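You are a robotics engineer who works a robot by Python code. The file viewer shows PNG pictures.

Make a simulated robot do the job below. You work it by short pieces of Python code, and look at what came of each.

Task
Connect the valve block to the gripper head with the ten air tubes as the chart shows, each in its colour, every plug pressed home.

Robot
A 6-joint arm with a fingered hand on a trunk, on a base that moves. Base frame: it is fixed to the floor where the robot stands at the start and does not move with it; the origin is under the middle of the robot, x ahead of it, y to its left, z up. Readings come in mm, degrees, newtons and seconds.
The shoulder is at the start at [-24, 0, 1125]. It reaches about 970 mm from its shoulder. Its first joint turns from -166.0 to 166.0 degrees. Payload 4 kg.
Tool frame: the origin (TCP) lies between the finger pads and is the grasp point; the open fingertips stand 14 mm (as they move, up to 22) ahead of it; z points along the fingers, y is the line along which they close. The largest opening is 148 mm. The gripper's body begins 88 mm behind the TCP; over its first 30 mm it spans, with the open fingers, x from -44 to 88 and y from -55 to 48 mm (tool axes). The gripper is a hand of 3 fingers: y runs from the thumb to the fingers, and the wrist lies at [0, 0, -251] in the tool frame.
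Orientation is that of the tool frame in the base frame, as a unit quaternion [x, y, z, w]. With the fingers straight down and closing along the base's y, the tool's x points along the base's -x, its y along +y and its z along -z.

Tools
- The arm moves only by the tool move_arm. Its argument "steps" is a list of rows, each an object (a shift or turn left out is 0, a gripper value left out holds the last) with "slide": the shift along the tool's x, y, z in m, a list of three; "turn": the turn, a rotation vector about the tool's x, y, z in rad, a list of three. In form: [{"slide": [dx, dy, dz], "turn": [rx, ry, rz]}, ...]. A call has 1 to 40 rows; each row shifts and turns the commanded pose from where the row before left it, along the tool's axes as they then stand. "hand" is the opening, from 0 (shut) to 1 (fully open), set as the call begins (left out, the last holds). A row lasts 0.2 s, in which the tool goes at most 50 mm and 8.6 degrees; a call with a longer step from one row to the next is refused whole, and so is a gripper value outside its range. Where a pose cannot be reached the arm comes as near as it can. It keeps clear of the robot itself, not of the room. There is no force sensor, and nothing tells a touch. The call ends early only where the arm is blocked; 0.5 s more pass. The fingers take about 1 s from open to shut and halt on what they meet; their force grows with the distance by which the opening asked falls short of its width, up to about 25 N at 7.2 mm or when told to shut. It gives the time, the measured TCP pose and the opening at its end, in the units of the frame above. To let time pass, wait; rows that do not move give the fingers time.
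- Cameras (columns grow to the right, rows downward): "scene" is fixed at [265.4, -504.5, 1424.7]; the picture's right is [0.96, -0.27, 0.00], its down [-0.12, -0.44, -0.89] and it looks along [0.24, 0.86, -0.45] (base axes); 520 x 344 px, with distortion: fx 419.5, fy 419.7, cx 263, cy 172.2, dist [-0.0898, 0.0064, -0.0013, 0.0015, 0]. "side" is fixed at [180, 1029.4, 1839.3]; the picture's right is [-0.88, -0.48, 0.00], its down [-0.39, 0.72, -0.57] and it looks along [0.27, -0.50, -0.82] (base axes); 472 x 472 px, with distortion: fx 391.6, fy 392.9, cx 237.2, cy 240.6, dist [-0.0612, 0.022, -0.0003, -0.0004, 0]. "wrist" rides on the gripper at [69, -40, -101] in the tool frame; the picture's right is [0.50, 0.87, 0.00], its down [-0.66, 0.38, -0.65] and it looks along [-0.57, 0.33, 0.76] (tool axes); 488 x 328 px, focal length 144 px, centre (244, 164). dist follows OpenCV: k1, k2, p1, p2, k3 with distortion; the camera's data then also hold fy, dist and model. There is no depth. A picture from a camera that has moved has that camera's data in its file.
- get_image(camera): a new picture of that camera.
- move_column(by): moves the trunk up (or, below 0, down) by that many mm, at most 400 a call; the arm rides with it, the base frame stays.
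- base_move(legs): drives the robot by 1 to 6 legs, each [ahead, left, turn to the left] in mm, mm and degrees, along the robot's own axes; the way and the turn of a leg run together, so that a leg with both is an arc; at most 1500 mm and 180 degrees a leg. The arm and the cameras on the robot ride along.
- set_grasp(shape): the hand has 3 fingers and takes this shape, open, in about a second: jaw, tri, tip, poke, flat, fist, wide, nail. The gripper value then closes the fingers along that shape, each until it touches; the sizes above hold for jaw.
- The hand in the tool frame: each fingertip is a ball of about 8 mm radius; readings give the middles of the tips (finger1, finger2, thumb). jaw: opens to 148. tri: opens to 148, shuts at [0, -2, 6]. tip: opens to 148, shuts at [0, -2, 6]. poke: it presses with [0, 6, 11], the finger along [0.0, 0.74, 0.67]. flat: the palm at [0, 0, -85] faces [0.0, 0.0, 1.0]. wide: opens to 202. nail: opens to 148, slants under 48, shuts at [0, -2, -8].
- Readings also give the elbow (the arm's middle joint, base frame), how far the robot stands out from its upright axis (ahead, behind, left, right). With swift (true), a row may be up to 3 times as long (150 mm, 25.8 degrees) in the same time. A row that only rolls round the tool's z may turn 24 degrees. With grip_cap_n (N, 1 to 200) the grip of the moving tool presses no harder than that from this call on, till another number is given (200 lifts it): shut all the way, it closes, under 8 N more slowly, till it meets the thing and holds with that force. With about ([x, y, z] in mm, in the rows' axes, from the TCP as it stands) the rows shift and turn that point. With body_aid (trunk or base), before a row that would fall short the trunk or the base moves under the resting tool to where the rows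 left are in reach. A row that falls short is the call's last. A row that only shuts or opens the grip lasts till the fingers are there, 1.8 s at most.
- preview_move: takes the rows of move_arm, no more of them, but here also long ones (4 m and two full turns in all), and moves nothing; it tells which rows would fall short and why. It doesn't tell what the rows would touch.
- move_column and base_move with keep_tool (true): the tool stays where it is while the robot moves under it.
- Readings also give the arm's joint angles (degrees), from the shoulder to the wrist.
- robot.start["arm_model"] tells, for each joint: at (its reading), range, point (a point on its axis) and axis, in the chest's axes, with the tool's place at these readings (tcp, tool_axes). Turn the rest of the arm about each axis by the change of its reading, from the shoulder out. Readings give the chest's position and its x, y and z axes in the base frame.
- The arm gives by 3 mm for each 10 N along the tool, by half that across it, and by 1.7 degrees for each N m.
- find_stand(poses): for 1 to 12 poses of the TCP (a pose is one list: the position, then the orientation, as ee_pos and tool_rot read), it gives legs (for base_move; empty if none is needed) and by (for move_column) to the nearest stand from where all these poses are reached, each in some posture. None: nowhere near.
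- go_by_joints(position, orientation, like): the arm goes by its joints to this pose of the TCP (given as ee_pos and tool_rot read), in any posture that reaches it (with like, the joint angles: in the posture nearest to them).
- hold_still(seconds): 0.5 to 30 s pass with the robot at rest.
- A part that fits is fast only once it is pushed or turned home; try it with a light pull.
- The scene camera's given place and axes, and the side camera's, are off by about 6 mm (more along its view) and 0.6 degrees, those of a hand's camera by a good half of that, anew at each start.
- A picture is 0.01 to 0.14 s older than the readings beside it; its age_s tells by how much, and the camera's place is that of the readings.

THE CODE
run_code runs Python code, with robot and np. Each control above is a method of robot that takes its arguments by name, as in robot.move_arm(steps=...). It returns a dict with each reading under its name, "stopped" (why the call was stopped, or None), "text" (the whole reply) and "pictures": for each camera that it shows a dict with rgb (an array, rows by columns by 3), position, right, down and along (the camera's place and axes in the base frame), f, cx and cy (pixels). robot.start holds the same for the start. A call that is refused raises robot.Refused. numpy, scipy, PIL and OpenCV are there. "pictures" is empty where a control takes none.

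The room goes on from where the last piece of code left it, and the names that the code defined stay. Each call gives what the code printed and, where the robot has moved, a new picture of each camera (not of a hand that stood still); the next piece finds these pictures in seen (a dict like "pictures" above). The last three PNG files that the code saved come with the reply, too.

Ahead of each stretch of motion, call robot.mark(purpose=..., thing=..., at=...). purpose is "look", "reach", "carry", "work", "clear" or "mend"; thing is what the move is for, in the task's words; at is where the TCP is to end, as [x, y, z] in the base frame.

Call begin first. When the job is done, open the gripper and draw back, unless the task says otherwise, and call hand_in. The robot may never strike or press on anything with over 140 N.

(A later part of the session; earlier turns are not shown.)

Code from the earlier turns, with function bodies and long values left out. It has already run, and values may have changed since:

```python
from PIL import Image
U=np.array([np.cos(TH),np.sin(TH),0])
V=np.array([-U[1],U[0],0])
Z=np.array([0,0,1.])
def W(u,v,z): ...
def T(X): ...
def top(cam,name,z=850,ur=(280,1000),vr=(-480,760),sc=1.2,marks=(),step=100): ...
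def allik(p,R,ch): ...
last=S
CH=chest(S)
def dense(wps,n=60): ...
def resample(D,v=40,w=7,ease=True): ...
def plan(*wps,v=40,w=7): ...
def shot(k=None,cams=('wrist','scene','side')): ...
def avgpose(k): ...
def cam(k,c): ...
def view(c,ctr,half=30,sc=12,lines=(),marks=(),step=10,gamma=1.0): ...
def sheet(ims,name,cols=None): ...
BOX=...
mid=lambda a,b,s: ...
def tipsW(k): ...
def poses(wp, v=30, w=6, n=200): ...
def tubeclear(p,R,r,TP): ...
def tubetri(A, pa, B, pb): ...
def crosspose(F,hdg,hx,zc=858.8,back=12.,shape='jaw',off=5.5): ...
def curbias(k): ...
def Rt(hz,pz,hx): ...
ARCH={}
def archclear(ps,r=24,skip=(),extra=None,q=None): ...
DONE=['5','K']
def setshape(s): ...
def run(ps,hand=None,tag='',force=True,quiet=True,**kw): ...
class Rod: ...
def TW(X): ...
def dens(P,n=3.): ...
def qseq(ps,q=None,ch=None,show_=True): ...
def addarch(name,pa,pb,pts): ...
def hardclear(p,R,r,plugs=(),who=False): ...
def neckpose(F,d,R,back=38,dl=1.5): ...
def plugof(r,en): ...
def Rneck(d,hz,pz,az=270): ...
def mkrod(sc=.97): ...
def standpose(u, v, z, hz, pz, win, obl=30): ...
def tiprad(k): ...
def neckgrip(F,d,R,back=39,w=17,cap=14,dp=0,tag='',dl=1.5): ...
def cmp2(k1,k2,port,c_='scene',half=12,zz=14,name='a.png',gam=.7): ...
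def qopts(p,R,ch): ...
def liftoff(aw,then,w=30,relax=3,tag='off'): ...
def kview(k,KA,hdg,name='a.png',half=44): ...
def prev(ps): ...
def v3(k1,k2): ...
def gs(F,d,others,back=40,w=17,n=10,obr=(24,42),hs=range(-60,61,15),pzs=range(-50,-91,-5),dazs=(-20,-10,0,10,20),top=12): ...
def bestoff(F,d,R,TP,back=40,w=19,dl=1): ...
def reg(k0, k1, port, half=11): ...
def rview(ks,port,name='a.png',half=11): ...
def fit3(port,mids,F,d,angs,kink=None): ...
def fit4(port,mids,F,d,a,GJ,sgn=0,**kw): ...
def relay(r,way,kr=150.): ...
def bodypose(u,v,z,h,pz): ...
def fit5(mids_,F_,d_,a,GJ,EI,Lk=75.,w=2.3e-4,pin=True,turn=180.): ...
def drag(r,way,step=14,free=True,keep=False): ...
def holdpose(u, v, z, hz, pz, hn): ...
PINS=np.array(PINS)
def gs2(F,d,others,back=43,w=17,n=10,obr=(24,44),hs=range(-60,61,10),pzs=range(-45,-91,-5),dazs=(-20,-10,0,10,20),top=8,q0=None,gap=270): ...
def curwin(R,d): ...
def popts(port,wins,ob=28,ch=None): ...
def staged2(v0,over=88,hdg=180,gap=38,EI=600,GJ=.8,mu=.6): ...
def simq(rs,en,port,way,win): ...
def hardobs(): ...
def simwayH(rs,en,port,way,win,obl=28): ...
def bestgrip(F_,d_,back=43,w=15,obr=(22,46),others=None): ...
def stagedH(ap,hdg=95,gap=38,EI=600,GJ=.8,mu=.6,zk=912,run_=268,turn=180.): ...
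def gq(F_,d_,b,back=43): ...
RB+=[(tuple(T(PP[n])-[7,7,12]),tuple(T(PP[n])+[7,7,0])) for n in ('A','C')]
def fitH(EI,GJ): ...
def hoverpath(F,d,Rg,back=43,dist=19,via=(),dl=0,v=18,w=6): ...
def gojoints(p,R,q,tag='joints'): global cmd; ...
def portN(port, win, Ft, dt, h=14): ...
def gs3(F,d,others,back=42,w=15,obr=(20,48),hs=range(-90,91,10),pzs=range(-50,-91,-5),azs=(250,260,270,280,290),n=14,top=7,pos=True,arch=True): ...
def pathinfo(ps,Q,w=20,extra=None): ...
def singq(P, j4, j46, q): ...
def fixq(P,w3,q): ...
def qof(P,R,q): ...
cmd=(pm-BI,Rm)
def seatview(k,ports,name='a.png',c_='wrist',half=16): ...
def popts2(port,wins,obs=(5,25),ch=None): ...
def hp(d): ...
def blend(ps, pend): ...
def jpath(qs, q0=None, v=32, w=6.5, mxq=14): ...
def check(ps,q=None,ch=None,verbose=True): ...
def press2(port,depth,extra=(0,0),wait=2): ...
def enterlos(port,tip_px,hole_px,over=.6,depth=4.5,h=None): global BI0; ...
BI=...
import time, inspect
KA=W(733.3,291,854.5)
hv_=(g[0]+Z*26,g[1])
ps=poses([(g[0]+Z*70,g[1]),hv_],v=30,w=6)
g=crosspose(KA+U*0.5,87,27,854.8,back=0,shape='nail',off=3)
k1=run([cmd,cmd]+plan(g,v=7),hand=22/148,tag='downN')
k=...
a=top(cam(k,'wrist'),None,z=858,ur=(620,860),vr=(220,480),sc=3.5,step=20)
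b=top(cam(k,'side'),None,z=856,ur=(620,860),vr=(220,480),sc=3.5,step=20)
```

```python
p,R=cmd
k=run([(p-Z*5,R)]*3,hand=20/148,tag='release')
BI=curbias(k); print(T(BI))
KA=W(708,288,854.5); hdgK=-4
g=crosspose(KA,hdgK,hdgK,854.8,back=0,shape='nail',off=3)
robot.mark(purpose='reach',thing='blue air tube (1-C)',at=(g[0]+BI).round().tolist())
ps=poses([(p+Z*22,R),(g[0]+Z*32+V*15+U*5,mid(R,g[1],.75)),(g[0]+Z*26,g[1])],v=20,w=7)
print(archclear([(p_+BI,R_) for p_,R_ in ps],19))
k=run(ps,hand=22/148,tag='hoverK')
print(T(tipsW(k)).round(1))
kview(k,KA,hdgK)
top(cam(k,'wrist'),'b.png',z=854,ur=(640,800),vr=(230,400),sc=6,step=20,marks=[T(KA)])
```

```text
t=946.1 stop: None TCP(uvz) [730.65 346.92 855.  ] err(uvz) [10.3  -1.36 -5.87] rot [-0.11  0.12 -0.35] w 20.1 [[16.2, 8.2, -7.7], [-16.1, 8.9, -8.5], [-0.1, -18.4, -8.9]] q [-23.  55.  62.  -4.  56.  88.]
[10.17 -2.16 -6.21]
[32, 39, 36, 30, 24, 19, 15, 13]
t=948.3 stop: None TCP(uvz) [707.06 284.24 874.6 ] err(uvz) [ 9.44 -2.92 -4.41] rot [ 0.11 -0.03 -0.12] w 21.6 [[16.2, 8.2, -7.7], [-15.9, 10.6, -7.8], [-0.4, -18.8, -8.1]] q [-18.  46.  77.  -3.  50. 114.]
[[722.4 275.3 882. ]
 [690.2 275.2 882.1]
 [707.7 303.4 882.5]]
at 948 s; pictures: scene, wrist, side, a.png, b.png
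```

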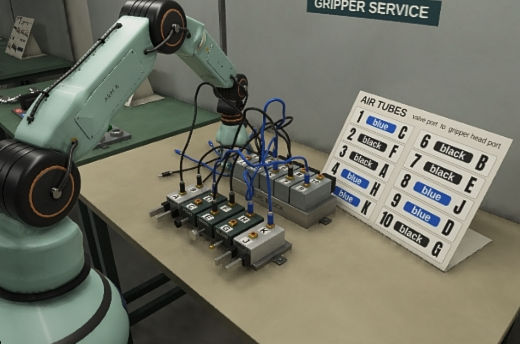

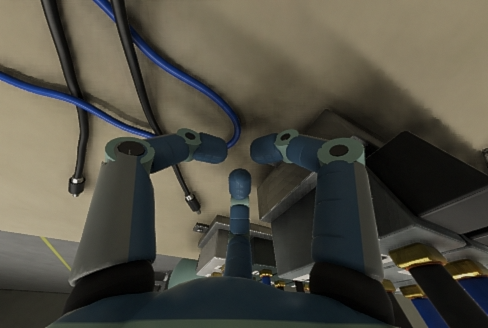

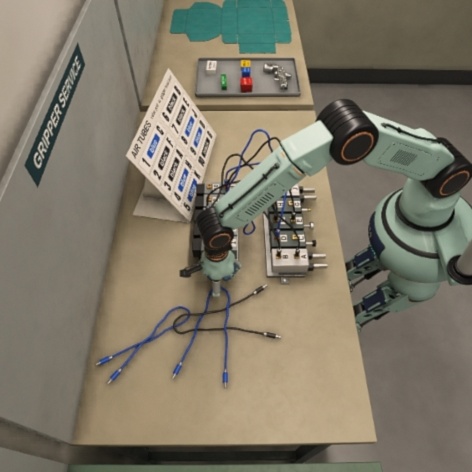

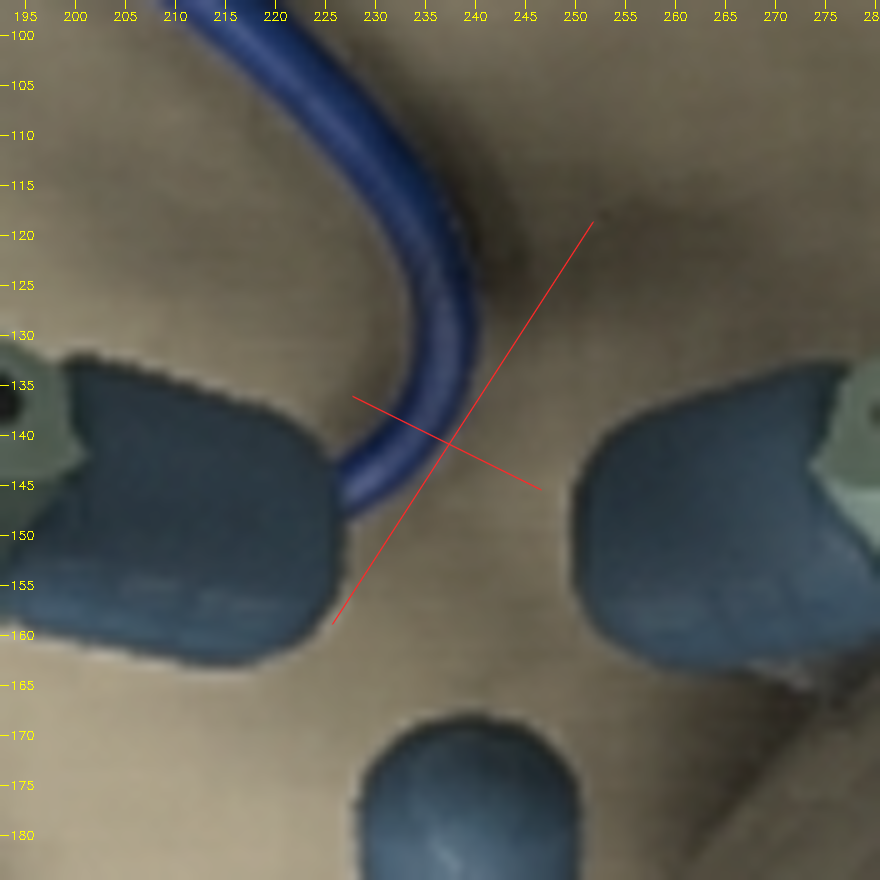

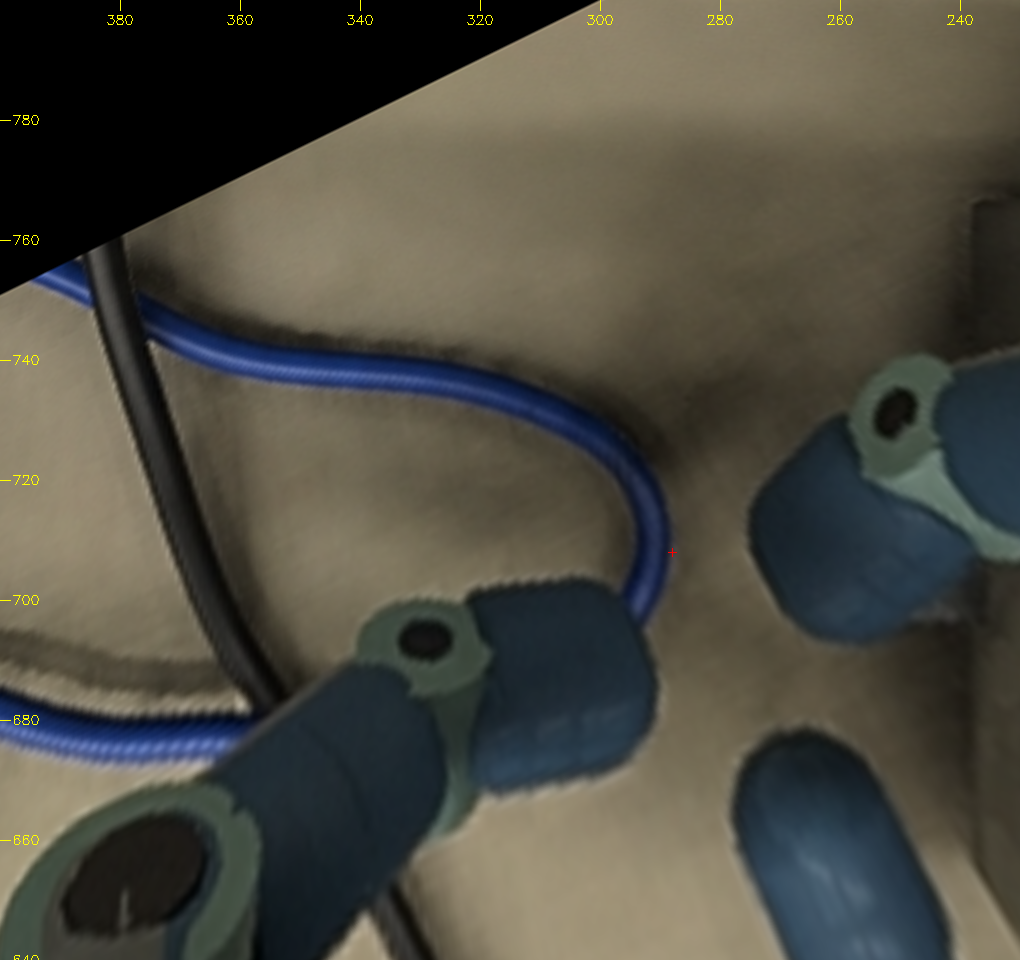

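```python
KA=W(708,291.5,854.5); BI=curbias(k)
g=crosspose(KA,hdgK,hdgK,854.5,back=0,shape='nail',off=3)
k1=run(plan(g,v=7),hand=22/148,tag='downN')
k=run([cmd]*4,hand=0,tag='shutN',grip_cap_n=5); print(last['grip_width'],T(tipsW(k)).round(1))
if last['grip_width']>2:
    p,R=cmd
    robot.mark(purpose='carry',thing='blue air tube (1-C)',at=W(680,400,1100).round().tolist())
    ps=[(p+Z*8,R),(p+Z*16,R)]
    way=[(p+Z*16,R),(W(708,300,910)-BI,R),(W(705,330,990)-BI,R),(W(695,370,1050)-BI,Rt(0,-86,hdgK)),(W(680,400,1100)-BI,Rt(10,-82,hdgK))]
    ps=ps+resample(dense(way),22,6)
    Q=qseq(ps,show_=False); print(Q[-1].round())
    k=run(ps,tag='liftK'); time.sleep(1); shot(k); print(last['grip_width'])
Image.fromarray(cam(k,'side').rgb[200:440,60:340]).resize((1400,1200),Image.LANCZOS).save('a.png')
```

```text
t=949.9 stop: None TCP(uvz) [707.01 289.89 848.3 ] err(uvz) [ 8.42 -1.18 -2.87] rot [ 0.11 -0.03 -0.12] w 22.8 [[15.6, 9.1, -9.0], [-16.1, 9.3, -8.3], [0.3, -19.4, -8.9]] q [-18.  49.  76.  -3.  48. 114.]
t=951.2 stop: None TCP(uvz) [708.9  289.97 849.6 ] err(uvz) [10.3  -1.09 -1.57] rot [ 0.19 -0.18 -0.12] w 4.5 [[9.5, 6.6, -7.7], [-9.9, 6.8, -7.2], [0.0, -9.7, -8.2]] q [-18.  49.  76.  -3.  48. 114.]
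4.5 [[717.5 281.8 857.5]
 [698.1 283.  856.9]
 [709.1 298.7 858. ]]
[-32.  30.  69.  -8.  68. 128.]
t=954.8 stop: None TCP(uvz) [ 681.7   400.07 1101.5 ] err(uvz) [10.89 -2.48 -3.17] rot [-0.17  0.34 -0.08] w 3.5 [[10.3, 5.2, -7.4], [-9.0, 6.0, -6.1], [0.0, -9.7, -8.2]] q [-32.  31.  67.  -7.  69. 127.]
3.5
at 955 s; pictures: scene, wrist, side, a.png
```

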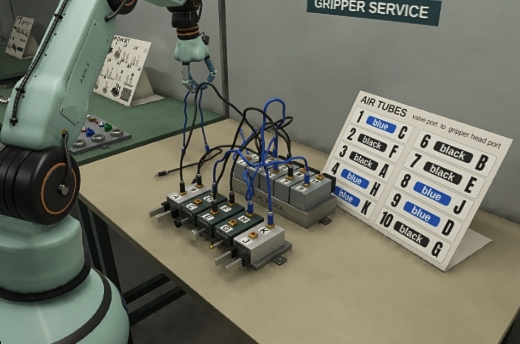

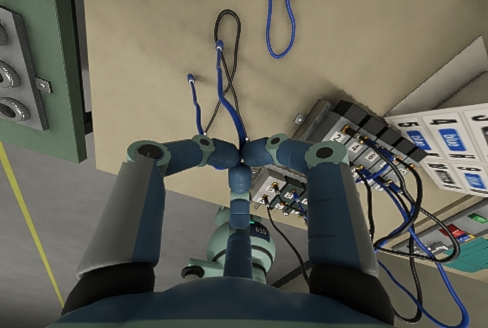

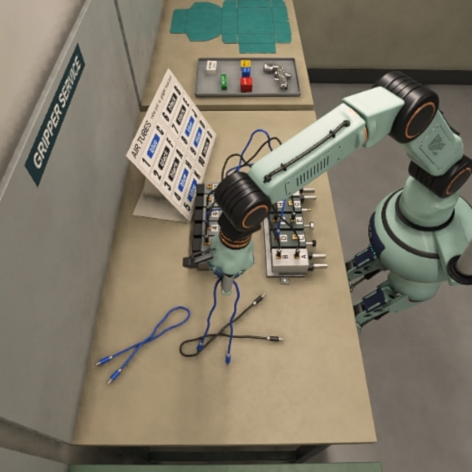

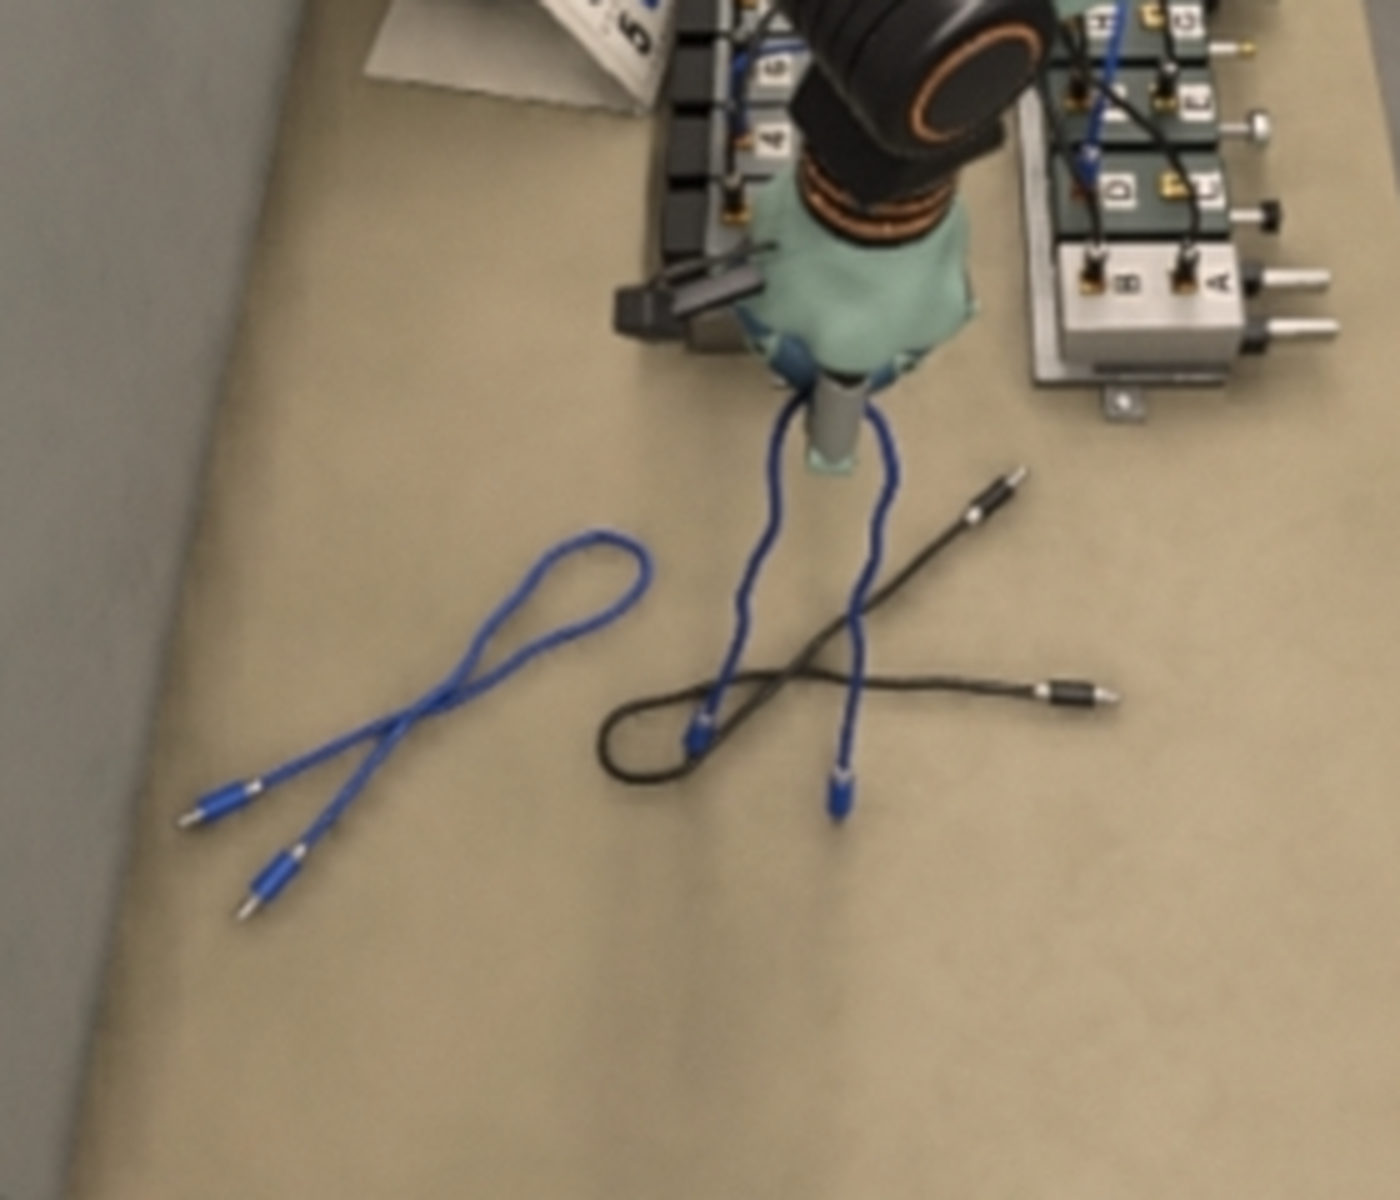

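```python
print(PINS); print(BOX)
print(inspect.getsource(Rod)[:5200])
```

```text
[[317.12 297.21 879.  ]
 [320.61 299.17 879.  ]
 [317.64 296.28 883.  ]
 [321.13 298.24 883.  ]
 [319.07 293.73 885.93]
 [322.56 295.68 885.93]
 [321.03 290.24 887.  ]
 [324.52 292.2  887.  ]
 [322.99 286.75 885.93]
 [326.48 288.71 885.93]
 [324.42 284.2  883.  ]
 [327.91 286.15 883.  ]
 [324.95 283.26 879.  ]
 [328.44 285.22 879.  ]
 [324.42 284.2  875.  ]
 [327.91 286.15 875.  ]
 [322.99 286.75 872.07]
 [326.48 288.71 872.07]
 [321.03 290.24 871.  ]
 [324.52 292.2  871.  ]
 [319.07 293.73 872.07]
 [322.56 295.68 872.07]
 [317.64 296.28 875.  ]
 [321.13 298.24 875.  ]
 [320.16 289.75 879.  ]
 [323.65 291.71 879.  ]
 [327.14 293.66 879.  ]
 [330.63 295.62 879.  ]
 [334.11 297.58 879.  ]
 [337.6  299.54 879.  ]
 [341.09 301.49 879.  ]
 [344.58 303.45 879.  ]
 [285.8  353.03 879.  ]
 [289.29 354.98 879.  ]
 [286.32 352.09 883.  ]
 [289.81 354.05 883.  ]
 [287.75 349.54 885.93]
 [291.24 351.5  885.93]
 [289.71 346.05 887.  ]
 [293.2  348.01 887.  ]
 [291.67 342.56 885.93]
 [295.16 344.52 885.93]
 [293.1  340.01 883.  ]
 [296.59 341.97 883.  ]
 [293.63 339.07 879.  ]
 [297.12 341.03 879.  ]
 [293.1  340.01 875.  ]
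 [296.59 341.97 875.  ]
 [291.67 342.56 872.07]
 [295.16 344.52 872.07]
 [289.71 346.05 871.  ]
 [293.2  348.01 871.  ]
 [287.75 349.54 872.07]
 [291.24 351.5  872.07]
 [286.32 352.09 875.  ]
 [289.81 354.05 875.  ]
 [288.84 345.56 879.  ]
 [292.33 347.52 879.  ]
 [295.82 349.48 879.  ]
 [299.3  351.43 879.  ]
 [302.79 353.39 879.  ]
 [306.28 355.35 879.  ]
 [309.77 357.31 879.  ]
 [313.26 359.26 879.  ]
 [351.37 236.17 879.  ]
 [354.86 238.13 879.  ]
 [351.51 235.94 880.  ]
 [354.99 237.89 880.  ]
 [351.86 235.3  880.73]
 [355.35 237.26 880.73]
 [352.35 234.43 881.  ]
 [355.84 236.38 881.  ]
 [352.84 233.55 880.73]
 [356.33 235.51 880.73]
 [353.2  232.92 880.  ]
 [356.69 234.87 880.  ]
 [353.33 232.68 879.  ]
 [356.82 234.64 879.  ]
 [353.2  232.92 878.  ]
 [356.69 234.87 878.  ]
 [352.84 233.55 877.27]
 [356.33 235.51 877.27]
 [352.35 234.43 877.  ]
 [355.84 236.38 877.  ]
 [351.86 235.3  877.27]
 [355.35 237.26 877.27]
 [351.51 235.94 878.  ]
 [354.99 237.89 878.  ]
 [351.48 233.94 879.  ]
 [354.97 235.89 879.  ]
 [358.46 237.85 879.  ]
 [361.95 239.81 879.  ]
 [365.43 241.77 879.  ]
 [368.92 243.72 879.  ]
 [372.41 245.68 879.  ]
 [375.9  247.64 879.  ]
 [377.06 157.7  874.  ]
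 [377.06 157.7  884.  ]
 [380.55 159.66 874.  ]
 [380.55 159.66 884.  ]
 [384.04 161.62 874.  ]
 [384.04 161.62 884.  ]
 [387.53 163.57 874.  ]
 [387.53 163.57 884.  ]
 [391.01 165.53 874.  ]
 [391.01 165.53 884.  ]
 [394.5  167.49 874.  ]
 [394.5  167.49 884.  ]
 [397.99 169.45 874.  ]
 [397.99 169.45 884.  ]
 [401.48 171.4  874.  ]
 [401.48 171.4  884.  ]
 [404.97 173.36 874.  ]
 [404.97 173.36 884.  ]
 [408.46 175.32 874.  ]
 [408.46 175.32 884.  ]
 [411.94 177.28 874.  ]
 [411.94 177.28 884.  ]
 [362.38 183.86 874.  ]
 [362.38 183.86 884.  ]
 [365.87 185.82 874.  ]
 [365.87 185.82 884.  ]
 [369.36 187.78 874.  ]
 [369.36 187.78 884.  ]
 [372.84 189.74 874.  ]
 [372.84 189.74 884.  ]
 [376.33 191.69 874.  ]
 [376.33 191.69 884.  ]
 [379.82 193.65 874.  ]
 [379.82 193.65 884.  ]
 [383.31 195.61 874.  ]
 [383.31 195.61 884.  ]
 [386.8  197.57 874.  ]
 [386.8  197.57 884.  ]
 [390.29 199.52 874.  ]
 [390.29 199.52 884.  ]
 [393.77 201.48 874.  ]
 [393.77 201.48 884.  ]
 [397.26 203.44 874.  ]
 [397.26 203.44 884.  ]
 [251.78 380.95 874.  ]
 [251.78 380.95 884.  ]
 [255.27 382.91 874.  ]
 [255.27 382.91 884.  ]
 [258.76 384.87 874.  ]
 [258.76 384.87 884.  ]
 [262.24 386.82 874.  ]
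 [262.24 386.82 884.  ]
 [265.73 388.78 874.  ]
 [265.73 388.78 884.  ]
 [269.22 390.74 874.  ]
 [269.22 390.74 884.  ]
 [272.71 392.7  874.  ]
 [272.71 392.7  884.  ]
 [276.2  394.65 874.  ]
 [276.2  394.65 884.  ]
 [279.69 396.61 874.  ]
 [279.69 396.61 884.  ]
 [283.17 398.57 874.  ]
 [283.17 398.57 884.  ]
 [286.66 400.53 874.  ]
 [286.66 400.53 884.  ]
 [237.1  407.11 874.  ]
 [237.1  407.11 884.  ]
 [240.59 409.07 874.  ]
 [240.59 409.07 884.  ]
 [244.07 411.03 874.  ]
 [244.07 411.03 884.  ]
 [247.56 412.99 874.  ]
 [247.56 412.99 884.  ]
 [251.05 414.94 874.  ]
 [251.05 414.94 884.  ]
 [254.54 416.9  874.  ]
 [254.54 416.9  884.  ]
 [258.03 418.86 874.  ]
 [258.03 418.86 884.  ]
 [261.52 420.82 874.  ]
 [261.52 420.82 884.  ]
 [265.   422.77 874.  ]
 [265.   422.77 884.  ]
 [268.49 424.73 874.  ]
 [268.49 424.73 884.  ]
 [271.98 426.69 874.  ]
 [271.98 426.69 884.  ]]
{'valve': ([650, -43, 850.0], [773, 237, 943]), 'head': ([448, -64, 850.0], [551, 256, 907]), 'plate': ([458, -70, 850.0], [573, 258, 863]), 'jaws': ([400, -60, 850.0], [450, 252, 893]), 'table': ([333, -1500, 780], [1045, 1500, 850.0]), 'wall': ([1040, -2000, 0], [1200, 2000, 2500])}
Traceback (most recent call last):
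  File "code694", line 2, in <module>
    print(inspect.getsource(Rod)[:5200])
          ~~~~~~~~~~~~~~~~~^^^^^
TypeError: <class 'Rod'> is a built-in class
at 955 s; pictures: none, as the robot has not moved
```

```python
print([m for m in dir(Rod) if not m.startswith('__')])
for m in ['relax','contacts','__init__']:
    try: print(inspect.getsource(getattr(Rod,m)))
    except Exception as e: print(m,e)
```

```text
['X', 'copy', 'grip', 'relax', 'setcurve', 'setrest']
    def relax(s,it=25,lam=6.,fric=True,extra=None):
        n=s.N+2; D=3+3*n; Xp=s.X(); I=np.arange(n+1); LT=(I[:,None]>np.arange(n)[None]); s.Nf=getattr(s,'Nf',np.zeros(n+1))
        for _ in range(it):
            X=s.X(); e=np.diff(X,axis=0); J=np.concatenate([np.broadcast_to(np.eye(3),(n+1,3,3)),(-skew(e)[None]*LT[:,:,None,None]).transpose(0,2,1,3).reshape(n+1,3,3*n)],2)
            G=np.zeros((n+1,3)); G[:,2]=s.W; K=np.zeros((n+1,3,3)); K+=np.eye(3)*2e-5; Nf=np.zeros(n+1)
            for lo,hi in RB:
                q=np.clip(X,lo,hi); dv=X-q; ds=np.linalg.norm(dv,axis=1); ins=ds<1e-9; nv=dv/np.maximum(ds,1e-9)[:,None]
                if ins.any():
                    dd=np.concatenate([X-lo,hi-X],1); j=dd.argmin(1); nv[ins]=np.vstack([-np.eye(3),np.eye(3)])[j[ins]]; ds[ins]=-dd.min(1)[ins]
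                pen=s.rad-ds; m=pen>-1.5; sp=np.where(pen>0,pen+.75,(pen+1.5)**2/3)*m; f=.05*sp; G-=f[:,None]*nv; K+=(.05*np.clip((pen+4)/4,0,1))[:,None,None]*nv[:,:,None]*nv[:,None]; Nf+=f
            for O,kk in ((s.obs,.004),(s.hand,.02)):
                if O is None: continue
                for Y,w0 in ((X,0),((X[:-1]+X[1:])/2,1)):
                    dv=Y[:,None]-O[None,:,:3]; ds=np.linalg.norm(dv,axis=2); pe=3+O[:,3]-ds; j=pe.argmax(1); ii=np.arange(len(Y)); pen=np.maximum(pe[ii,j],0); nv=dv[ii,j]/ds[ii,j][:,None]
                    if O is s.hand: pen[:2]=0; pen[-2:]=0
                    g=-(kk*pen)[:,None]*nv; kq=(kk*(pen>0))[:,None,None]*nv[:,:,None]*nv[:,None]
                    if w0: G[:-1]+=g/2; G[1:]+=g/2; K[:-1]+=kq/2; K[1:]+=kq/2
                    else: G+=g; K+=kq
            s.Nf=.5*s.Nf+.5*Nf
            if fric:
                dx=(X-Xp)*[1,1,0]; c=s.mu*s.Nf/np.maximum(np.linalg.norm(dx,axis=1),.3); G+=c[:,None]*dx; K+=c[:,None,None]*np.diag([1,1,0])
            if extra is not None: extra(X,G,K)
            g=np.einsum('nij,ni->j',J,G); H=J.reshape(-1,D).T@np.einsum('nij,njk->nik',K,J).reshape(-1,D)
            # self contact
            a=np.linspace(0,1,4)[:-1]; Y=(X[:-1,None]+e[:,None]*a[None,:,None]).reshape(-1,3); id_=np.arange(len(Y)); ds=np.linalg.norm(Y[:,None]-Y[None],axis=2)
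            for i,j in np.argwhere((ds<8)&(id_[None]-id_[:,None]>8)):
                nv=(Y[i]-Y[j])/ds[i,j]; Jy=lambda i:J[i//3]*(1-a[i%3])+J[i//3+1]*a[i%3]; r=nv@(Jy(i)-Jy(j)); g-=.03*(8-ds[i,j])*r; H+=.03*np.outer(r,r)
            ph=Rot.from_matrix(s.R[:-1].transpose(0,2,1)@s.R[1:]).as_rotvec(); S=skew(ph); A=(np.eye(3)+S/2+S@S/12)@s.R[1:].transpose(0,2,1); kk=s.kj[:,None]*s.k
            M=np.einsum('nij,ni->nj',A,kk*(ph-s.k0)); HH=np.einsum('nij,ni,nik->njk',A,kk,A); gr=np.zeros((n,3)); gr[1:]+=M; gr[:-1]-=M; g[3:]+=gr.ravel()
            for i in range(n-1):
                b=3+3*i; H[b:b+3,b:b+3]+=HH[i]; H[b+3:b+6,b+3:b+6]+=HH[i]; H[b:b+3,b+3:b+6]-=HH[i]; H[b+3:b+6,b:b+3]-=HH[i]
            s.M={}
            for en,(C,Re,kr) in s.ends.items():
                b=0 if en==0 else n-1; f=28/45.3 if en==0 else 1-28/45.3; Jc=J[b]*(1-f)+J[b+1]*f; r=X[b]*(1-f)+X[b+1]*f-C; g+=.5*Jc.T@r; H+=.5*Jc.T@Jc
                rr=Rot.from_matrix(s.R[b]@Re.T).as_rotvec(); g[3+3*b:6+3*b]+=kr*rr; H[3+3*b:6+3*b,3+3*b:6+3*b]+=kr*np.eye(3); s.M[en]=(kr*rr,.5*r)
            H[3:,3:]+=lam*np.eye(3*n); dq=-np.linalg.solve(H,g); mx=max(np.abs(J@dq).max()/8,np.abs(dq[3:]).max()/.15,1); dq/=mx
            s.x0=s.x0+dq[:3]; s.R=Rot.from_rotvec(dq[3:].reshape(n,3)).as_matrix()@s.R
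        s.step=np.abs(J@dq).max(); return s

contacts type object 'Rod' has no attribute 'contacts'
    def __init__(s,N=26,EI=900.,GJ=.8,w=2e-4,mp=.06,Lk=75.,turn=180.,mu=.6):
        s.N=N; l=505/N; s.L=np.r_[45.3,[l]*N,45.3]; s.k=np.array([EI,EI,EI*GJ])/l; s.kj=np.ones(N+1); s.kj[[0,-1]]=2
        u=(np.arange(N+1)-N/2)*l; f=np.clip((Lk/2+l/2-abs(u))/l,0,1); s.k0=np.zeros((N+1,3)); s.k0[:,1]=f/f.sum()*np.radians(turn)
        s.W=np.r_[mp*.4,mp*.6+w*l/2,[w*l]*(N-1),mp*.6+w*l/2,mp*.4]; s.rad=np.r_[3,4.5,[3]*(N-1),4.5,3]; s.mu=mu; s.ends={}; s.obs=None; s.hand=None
at 955 s; pictures: none, as the robot has not moved
```

```python
print(RB)
for ap,hdg in [((425,125),75),((440,122),82),((455,122),90),((410,135),65),((470,125),97)]:
    r=stagedH(ap,hdg,EI=400,GJ=.05); X=r.X()
    print(ap,hdg,'kink',X[14].round())
    for en in (0,1):
        F_,d_=plugof(r,en); oth=TW(dens(X[16:] if en==0 else X[:13],4))
        print('   ',en,T(F_).round(),hp(d_),bestgrip(F_,d_,others=oth), X[[8,7] if en==0 else [20,21]].round().tolist())
```

```text
[((448, -60, 800), (551, 256, 906)), ((458, -70, 800), (573, 258, 862)), ((650, -43, 800), (773, 237, 941)), ((405, 203, 800), (450, 245, 888)), ((335, -500, 500), (1040.0, 690.0, 850.3)), ((405, -52, 800), (450, -12, 888)), ((419, 86, 800), (450, 106, 884)), ((419, 150, 800), (450, 170, 884)), ((np.float64(478.8484001052027), np.float64(216.80794499387912), np.float64(901.6363905973187)), (np.float64(492.8484001052027), np.float64(230.80794499387912), np.float64(913.6363905973187))), ((np.float64(478.9100179368602), np.float64(152.8079746560514), np.float64(901.6363905973187)), (np.float64(492.9100179368602), np.float64(166.8079746560514), np.float64(913.6363905973187)))]
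(425, 125) 75 kink [429. 131. 910.]
    0 [474. 384. 854.] (73, -5) (-7.1, 'tube', 44, 58, -48) [[429.0, 232.0, 890.0], [434.0, 250.0, 885.0]]
    1 [511. 373. 858.] (76, -19) (9.7, 'table', 44, 76, -63) [[474.0, 224.0, 912.0], [479.0, 242.0, 908.0]]
(440, 122) 82 kink [436. 129. 909.]
    0 [458. 387. 854.] (80, -6) (-8.1, 'tube', 44, 65, -48) [[431.0, 231.0, 890.0], [434.0, 249.0, 886.0]]
    1 [495. 376. 858.] (83, -19) (9.6, 'table', 44, 83, -63) [[475.0, 224.0, 912.0], [478.0, 243.0, 908.0]]
(455, 122) 90 kink [454. 126. 910.]
    0 [436. 383. 855.] (88, -10) (-4.2, 'table', 46, 58, -48) [[431.0, 225.0, 894.0], [431.0, 244.0, 890.0]]
    1 [474. 381. 858.] (91, -19) (7.4, 'table', 45, 106, -63) [[475.0, 227.0, 912.0], [475.0, 246.0, 908.0]]
(410, 135) 65 kink [412. 139. 904.]
    0 [503. 381. 854.] (63, -6) (-5.2, 'table', 44, 48, -48) [[433.0, 239.0, 890.0], [440.0, 256.0, 886.0]]
    1 [537. 361. 859.] (66, -24) (13.8, 'table', 46, 51, -69) [[474.0, 222.0, 912.0], [482.0, 239.0, 911.0]]
(470, 125) 97 kink [465. 130. 916.]
    0 [419. 383. 855.] (95, -9) (-7.4, 'tube', 44, 80, -51) [[433.0, 225.0, 895.0], [432.0, 244.0, 891.0]]
    1 [457. 385. 857.] (97, -18) (6.8, 'table', 46, 112, -63) [[475.0, 233.0, 913.0], [473.0, 251.0, 908.0]]
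at 955 s; pictures: none, as the robot has not moved
```

```python
popts2('C',[150,180,210,225,240,270],obs=(15,))
popts2('1',[150,180,210,240,270,300],obs=(15,))
t0=time.time()
RS={}
for ap,hdg in [((440,110),82),((425,112),75)]:
    r=stagedH(ap,hdg,EI=400,GJ=.05); RS[ap]=r; X=r.X()
    print(ap,hdg,'kink',X[14].round())
    for en in (0,1):
        F_,d_=plugof(r,en); oth=TW(dens(X[16:] if en==0 else X[:13],4))
        print('   ',en,T(F_).round(),hp(d_),bestgrip(F_,d_,others=oth))
    for nm,port,way,win in [('C low','C',[(470,370,930,85,-45,265),(410,290,975,90,-75,255),(405,200,975,90,-88,235),(450,165,965,90,-90,225)],225),
                            ('C high','C',[(470,350,960,85,-45,265),(410,280,1030,90,-75,255),(405,200,1020,90,-88,235),(450,165,980,90,-90,225)],225),
                            ('1','1',[(520,370,950,70,-45,250),(600,320,1020,60,-75,230),(670,240,1010,60,-88,220)],220)]:
        print(nm); simwayH(r,1,port,way,win)
print(time.time()-t0)
```

```text
C 15 150 [  -4   14  121   12   50 -167] 60 head:fing fing {'7E': -4, '9D': -6, '3A': 4} (16.1, 'plugD', 'f2.5')
C 15 180 [ -8  16 118   3  53 174] 60 head:fing fing {'2F': -17, '9D': 1, '6B': 8, '3A': 3} (13.7, 'plugD', 'f2.6')
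C 15 210 [-13  16 118  -6  53 155] 60 head:fing fing {'9D': 0, '6B': -12, '3A': -11} (24.4, 'plugD', 'f2.4')
C 15 225 [-15  16 119 -10  52 145] 60 head:fing fing {'9D': -5, '6B': -2, '3A': -18} (30.4, 'plugA', 'f2.6')
C 15 240 [-17  15 121 -15  50 136] 60 head:fing fing {'9D': -9, '3A': -23} (24.1, 'plugA', 'f2.6')
C 15 270 [-20  12 126 -23  44 116] 60 head:fing fing {'9D': 0, '3A': -22} (21.6, 'plugA', 'f2.7')
1 15 150 [  -6   38   72    9   75 -159] 60 valve:fing fing {'2F': -1, '6B': 0, '3A': -11} (16.1, 'plug2', 'f2.5')
1 15 180 [ -9  40  66   3  80 177] 60 valve:fing fing {'2F': -2, '3A': -3} (13.7, 'plug2', 'f2.6')
1 15 210 [-12  40  66  -5  81 152] 60 valve:fing fing {'2F': -9} (21.6, 'plug3', 'f0.1')
1 15 240 [-15  38  71 -12  76 128] 61 valve:fing fing {'2F': -10} (27.9, 'plug3', 'f0.0')
1 15 270 [-17  34  79 -17  67 103] 61 valve:fing fing {'2F': -6, '3A': 6} (21.8, 'plug2', 'f0.2')
1 15 300 [-18  29  88 -21  56  77] 60 valve:fing fing {'3A': -6} (21.6, 'plug2', 'f0.1')
(440, 110) 82 kink [438. 115. 904.]
    0 [458. 374. 856.] (80, -11) (-3.8, 'table', 45, 50, -48)
    1 [494. 363. 859.] (82, -24) (12.6, 'tube', 43, 97, -66)
C low
   other [460. 367. 856.] (88, -11) kink [340. 146. 885.] grip (1.9, 'table', 43, 88, -54) step 0.29
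C high
   other [456. 368. 855.] (82, -8) kink [464. 109. 909.] grip (-2.5, 'head', 43, 82, -51) step 0.00
1
   other [455. 376. 854.] (80, -6) kink [495. 146. 957.] grip (-2.5, 'table', 42, 80, -48) step 0.00
(425, 112) 75 kink [424. 117. 901.]
    0 [475. 372. 856.] (73, -11) (-3.6, 'table', 45, 43, -48)
    1 [510. 356. 859.] (75, -24) (9.4, 'head', 45, 75, -69)
C low
   other [476. 365. 855.] (74, -10) kink [319. 162. 899.] grip (-2.1, 'table', 43, 59, -51) step 0.11
C high
   other [471. 366. 855.] (74, -8) kink [462. 109. 909.] grip (-3.8, 'table', 42, 59, -48) step 0.00
1
   other [472. 374. 854.] (72, -5) kink [493. 148. 958.] grip (-3.9, 'head', 43, 72, -48) step 0.01
36.984294176101685
at 955 s; pictures: none, as the robot has not moved
```

```python
cs,cd,cw=cam(k,'scene'),cam(k,'side'),cam(k,'wrist')
cols={'3A':(255,0,0),'6B':(0,255,0),'2F':(255,255,0),'7E':(255,0,255),'9D':(0,255,255)}
def archlines(c,names=None): return [(c.proj(ARCH[n]),cols.get(n,(255,160,0))) for n in (names or cols)]
sheet([view(cs,(240,145),80,6,archlines(cs),step=10),view(cw,(340,245),80,6,archlines(cw),step=10,gamma=.7)],'a.png',2)
sheet([view(cd,(270,195),70,8,archlines(cd),step=10,gamma=.8)],'b.png',1)
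```

```text
at 955 s; pictures: a.png, b.png
```

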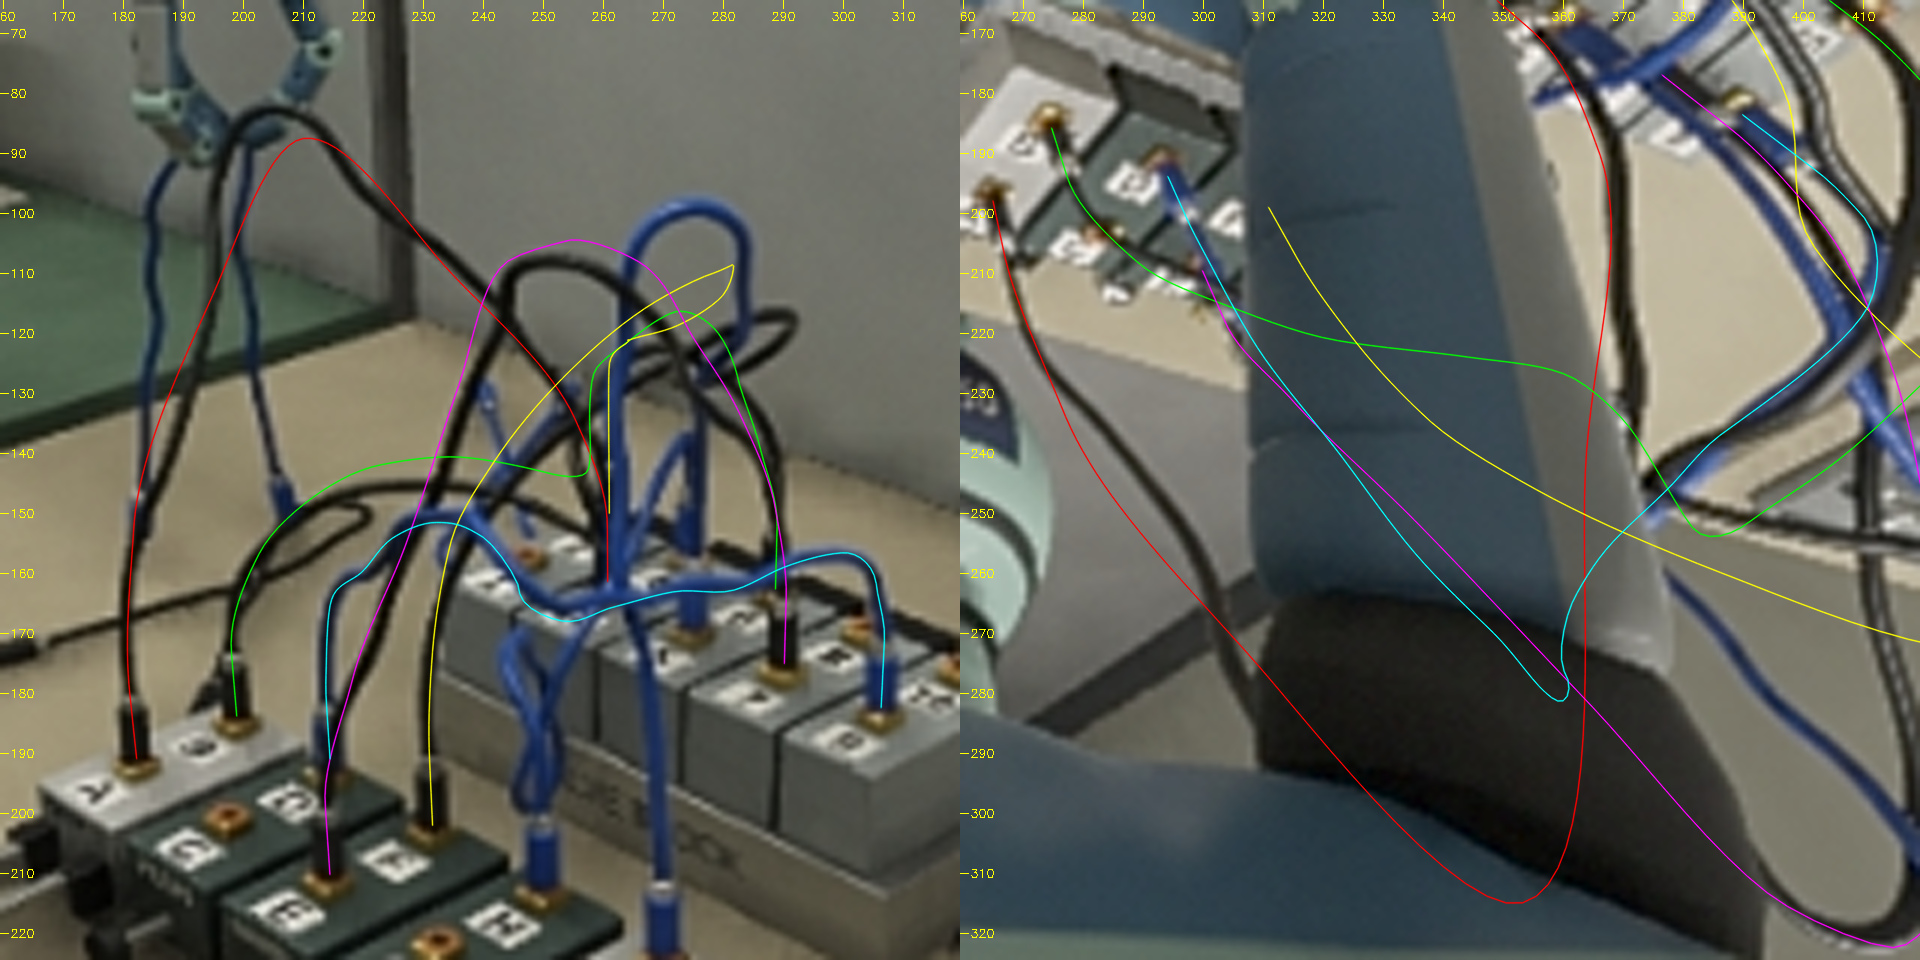

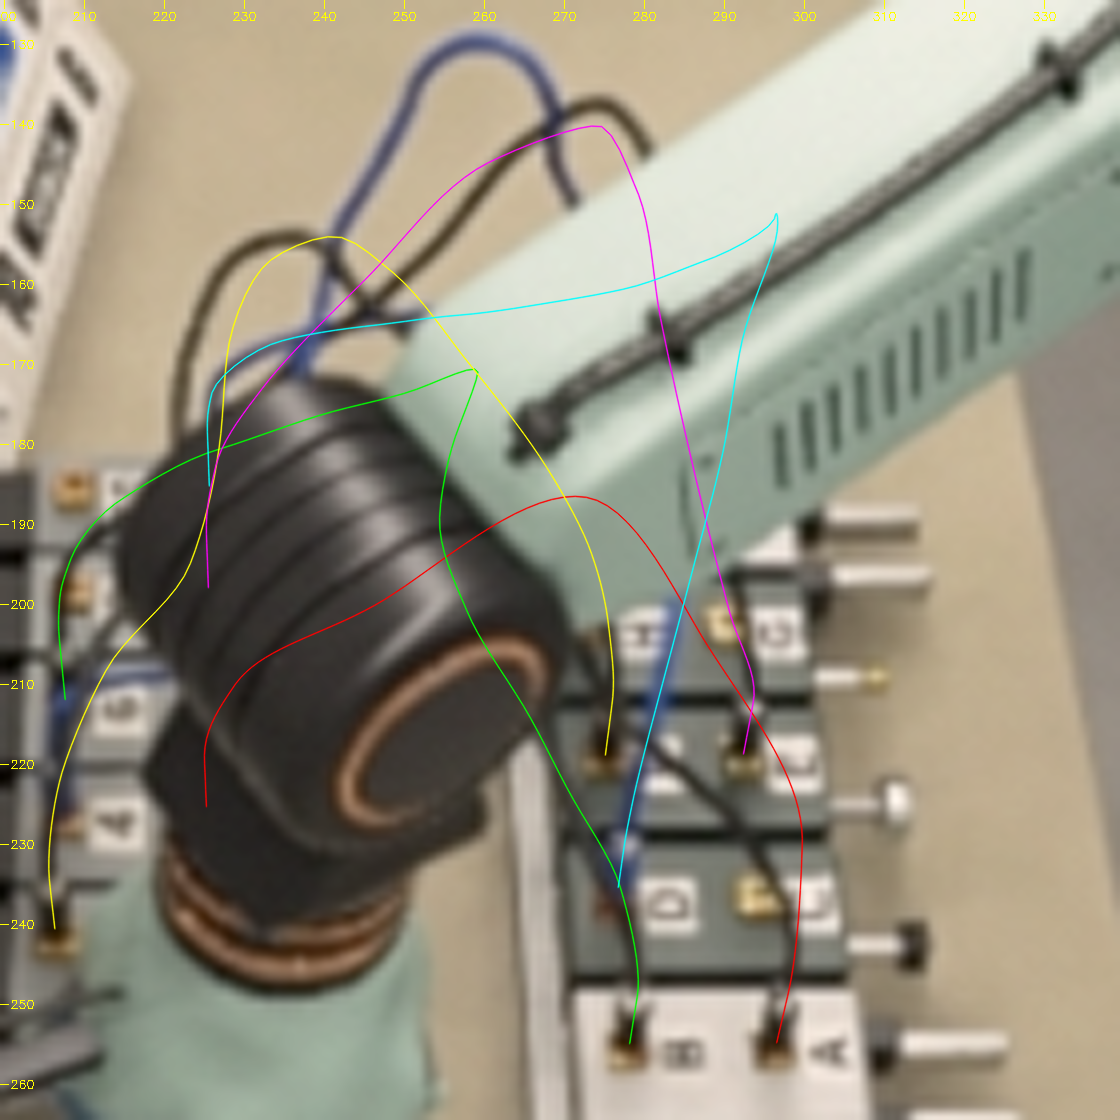

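```python
pa=[(181,170),(182,157),(186,146),(191,132),(194,118),(195,105),(197,91)]
X1=tubetri(cs,pa,cd,[(298,248),(298,238),(294,231),(290,225),(282,219),(276,212),(272,206),(268,198)])
X2=tubetri(cs,pa,cw,[(266,203),(270,218),(275,227),(285,237),(295,250),(300,260),(303,270),(308,282),(325,300)])
X3=tubetri(cs,[(218,93),(225,101),(234,108),(243,116),(250,126),(257,136),(260,148)],cw,[(352,168),(358,171),(364,180),(368,192),(369,210),(371,225),(372,236),(372,260),(368,290)])
```

```text
(181, 170) [489. 224. 971.] 0.1
(182, 157) [ 495.  224. 1003.] 0.1
(186, 146) [ 508.  221. 1029.] 0.1
(191, 132) [ 526.  223. 1060.] 0.1
(194, 118) [ 544.  231. 1089.] 0.1
(195, 105) [ 556.  240. 1116.] 0.1
(197, 91) [ 570.  247. 1147.] 0.1
(181, 170) [465. 186. 992.] 0.0
(182, 157) [ 491.  218. 1007.] 0.3
(186, 146) [ 508.  222. 1029.] 0.0
(191, 132) [ 527.  224. 1059.] 0.0
(194, 118) [ 552.  242. 1084.] 0.0
(195, 105) [ 589.  287. 1098.] 0.0
(197, 91) [ 588.  272. 1138.] 0.1
(218, 93) [ 590.  191. 1149.] 9.2
(225, 101) [ 578.  152. 1140.] 1.2
(234, 108) [ 602.  149. 1119.] 0.1
(243, 116) [ 638.  159. 1088.] 0.0
(250, 126) [ 692.  193. 1038.] 0.1
(257, 136) [ 676.  150. 1027.] 0.0
(260, 148) [688. 152. 989.] 0.1
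at 955 s; pictures: none, as the robot has not moved
```

```python
addarch('3A','A','3',[(489,224,971),(495,224,1003),(508,221,1029),(526,223,1060),(544,231,1089),(556,240,1116),(570,247,1147),(580,235,1165),(588,205,1160),(596,178,1135),(612,163,1112),(638,158,1085),(660,153,1057),(676,150,1027),(686,150,989)])
# 2F and 6B lean a little more than stored
popts2('C',[180,195,210,225,240,255,270],obs=(8,20))
popts2('1',[180,210,240,270],obs=(15,))
```

```text
3A length 506
C 8 180 [  -8   12  124    3   44 -178] 66 head:fing fing {'2F': -6, '7E': 4, '9D': 0} (16.4, 'plugD', 'f2.4')
C 8 195 [-10  12 123   0  45 171] 66 head:fing fing {'2F': -10, '9D': 9} (18.6, 'plugD', 'f2.4')
C 8 210 [-11  12 123  -3  45 159] 66 head:fing fing {'9D': 9, '6B': 3} (23.2, 'plugD', 'f2.3')
C 8 225 [-12  12 123  -6  45 148] 66 head:fing fing {'9D': 1, '6B': 0} (28.7, 'plugD', 'f2.1')
C 8 240 [-14  12 124  -9  44 136] 66 head:fing fing {'9D': -4, '6B': 5, '3A': 3} (29.9, 'plugA', 'f2.5')
C 8 255 [-15  11 125 -11  42 125] 66 head:fing fing {'9D': -9, '3A': 0} (25.5, 'plugA', 'f2.6')
C 8 270 [-15  10 127 -14  40 112] 66 head:fing fing {'9D': -8, '3A': 1} (23.2, 'plugD', 'f0.2')
C 20 180 [ -8  19 114   2  59 169] 56 head:fing fing {'4H': 6, '2F': 0, '9D': 4, '6B': -6} (12.5, 'plugD', 'f2.6')
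C 20 195 [-11  19 113  -3  60 161] 56 head:fing fing {'9D': 0, '6B': -22, '3A': 4} (18.6, 'plugD', 'f2.6')
C 20 210 [-14  19 114  -8  59 152] 56 head:fing fing {'9D': -5, '6B': -9, '3A': -4} (25.8, 'plugD', 'f2.4')
C 20 225 [-17  18 116 -14  57 144] 56 head:fing fing {'9D': -8, '6B': 4, '3A': -11} (26.0, 'plugA', 'f2.6')
C 20 240 [-20  17 119 -19  54 136] 56 head:fing fing {'9D': -10, '3A': -13} (19.9, 'plugA', 'f2.7')
C 20 255 [-22  15 122 -24  51 127] 56 head:fing fing {'9D': -3, '3A': -10} (17.5, 'plugA', 'f2.7')
C 20 270 [-23  13 126 -30  47 119] 56 head:fing fing {'9D': 5, '3A': -4} (20.1, 'plugA', 'f2.7')
1 15 180 [ -9  40  66   3  80 177] 60 valve:fing fing {'2F': -2, '3A': -1} (13.7, 'plug2', 'f2.6')
1 15 210 [-12  40  66  -5  81 152] 60 valve:fing fing {'2F': -9} (21.6, 'plug3', 'f0.1')
1 15 240 [-15  38  71 -12  76 128] 61 valve:fing fing {'2F': -10} (27.9, 'plug3', 'f0.0')
1 15 270 [-17  34  79 -17  67 103] 61 valve:fing fing {'2F': -6} (21.8, 'plug2', 'f0.2')
at 955 s; pictures: none, as the robot has not moved
```

```python
def bestgripA(F_,d_,back=43,w=15,obr=(20,46),others=None,A=None):
    A=np.vstack(list(ARCH.values())) if A is None else A
    F_=F_.copy(); F_[2]=max(F_[2],856.9) if T(F_)[0]>335 else F_[2]
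    h_,p_=hp(d_); best=(-99,)
    for dh_ in range(-60,61,15):
        for pz in range(-48,-91,-4):
          for az in (255,270,285):
            R=Rneck(d_,h_+dh_,pz,az); ob=np.degrees(np.arccos(d_@R[:,2]))
            if obr[0]<=ob<=obr[1]:
                p,_=neckpose(F_,d_,R,back=back,dl=.5); c=hardclear(p,R,8+w/2,DONE,True); t=99 if others is None else round(float(tubeclear(p,R,8+w/2,others)),1)
                H=np.array([p-R[:,2]*z for z in (100,150,200,250)]); a=min(float(tubeclear(p,R,8+w/2,A[::2])),float((np.linalg.norm(H[:,None]-A[None],axis=2).min(1)-[45,40,44,55]).min()))
                sc=min(c[0],t,a+8,9)-abs(az-270)*.08-max(0,ob-36)*.2
                best=max(best,(round(sc,1),c[0],c[1],t,round(a),round(ob),(h_+dh_)%360,pz,az))
    return best
t0=time.time(); RS={}
for ap,hdg in [((432,95),78),((440,90),83),((445,78),85),((420,95),72)]:
    r=stagedH(ap,hdg,EI=400,GJ=.05); RS[ap]=r; X=r.X()
    print(ap,hdg,'kink',X[14].round())
    for en in (0,1):
        F_,d_=plugof(r,en); oth=TW(dens(X[16:] if en==0 else X[:13],4))
        print('   ',en,T(F_).round(),hp(d_),bestgripA(F_,d_,others=oth))
print(time.time()-t0)
```

```text
(432, 95) 78 kink [433. 102. 902.]
    0 [468. 358. 857.] (76, -15) (np.float64(-2.0), -0.9, 'table', -0.1, 32, 42, 46, -48, 270)
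    1 [505. 345. 860.] (77, -29) (np.float64(7.2), 11.5, 'head', 8.8, 5, 44, 62, -72, 270)
(440, 90) 83 kink [439.  96. 902.]
    0 [453. 355. 857.] (81, -15) (np.float64(-2.0), -0.9, 'table', 0.2, 32, 42, 51, -48, 270)
    1 [490. 343. 860.] (83, -29) (np.float64(6.2), 11.5, 'head', 7.8, 3, 44, 68, -72, 270)
(445, 78) 85 kink [444.  86. 902.]
    0 [449. 343. 858.] (83, -19) (np.float64(1.5), 2.5, 'table', 2.0, 26, 38, 53, -48, 270)
    1 [487. 336. 860.] (85, -29) (np.float64(3.8), 7.5, 'head', 5.5, -3, 43, 70, -72, 270)
(420, 95) 72 kink [410. 105. 893.]
    0 [485. 354. 857.] (70, -16) (np.float64(-2.4), 0.3, 'table', 0.8, 32, 44, 40, -52, 285)
    1 [516. 333. 860.] (68, -29) (np.float64(2.9), 6.4, 'head', 5.6, -2, 44, 53, -72, 285)
8.69706106185913
at 955 s; pictures: none, as the robot has not moved
```

```python
t0=time.time()
for ap,hdg in [((527,320),180),((510,295),160),((490,290),145)]:
    r=stagedH(ap,hdg,EI=400,GJ=.05,zk=855); RS[ap]=r; X=r.X()
    print(ap,hdg,'kink',X[14].round())
    for en in (0,1):
        F_,d_=plugof(r,en); oth=TW(dens(X[16:] if en==0 else X[:13],4))
        print('   ',en,T(F_).round(),hp(d_))
    en=0; F_,_=plugof(r,en); f=T(F_)
    for way in ([(f[0]+15,f[1]-10,880,hdg,-50,hdg+170),(370,225,960,hdg,-80,300),(440,170,975,hdg,-88,245)],):
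        for win in (225,):
            r2,Xs=simwayH(r,en,'C',way,win); print('      ',r2.X()[::2].round().astype(int).tolist())
print(time.time()-t0)
```

```text
(527, 320) 180 kink [535. 321. 854.]
    0 [284. 300. 815.] (179, -35)
    1 [284. 341. 815.] (181, -35)
   other [302. 339. 796.] (182, -55) kink [515. 359. 948.] grip (-10.0, 'table', 35, 227, -90) step 0.02
       [[486, 160, 900], [487, 164, 964], [492, 190, 990], [499, 226, 996], [507, 262, 988], [514, 295, 972], [523, 326, 953], [515, 359, 948], [480, 361, 948], [450, 352, 928], [418, 346, 908], [387, 343, 888], [357, 341, 865], [331, 340, 837], [294, 339, 785]]
(510, 295) 160 kink [517. 293. 854.]
    0 [286. 353. 792.] (160, -47)
    1 [289. 399. 814.] (161, -35)
   other [303. 386. 796.] (169, -55) kink [515. 361. 948.] grip (-10.0, 'table', 35, 214, -90) step 0.02
       [[486, 160, 900], [487, 164, 964], [492, 190, 989], [498, 227, 995], [505, 263, 986], [512, 296, 970], [521, 326, 950], [515, 361, 948], [480, 367, 950], [449, 365, 929], [417, 367, 908], [386, 371, 888], [356, 376, 865], [331, 381, 837], [295, 388, 785]]
(490, 290) 145 kink [497. 286. 855.]
    0 [290. 404. 792.] (145, -48)
    1 [297. 453. 836.] (146, -19)
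   other [304. 439. 822.] (155, -37) kink [533. 351. 925.] grip (-8.8, 'table', 44, 170, -81) step 0.03
       [[486, 160, 900], [487, 164, 964], [493, 191, 988], [502, 227, 991], [511, 261, 978], [520, 291, 956], [531, 317, 931], [533, 351, 925], [502, 367, 930], [468, 372, 914], [435, 382, 899], [402, 394, 885], [371, 408, 870], [341, 422, 852], [294, 444, 813]]
14.397204875946045
at 955 s; pictures: none, as the robot has not moved
```

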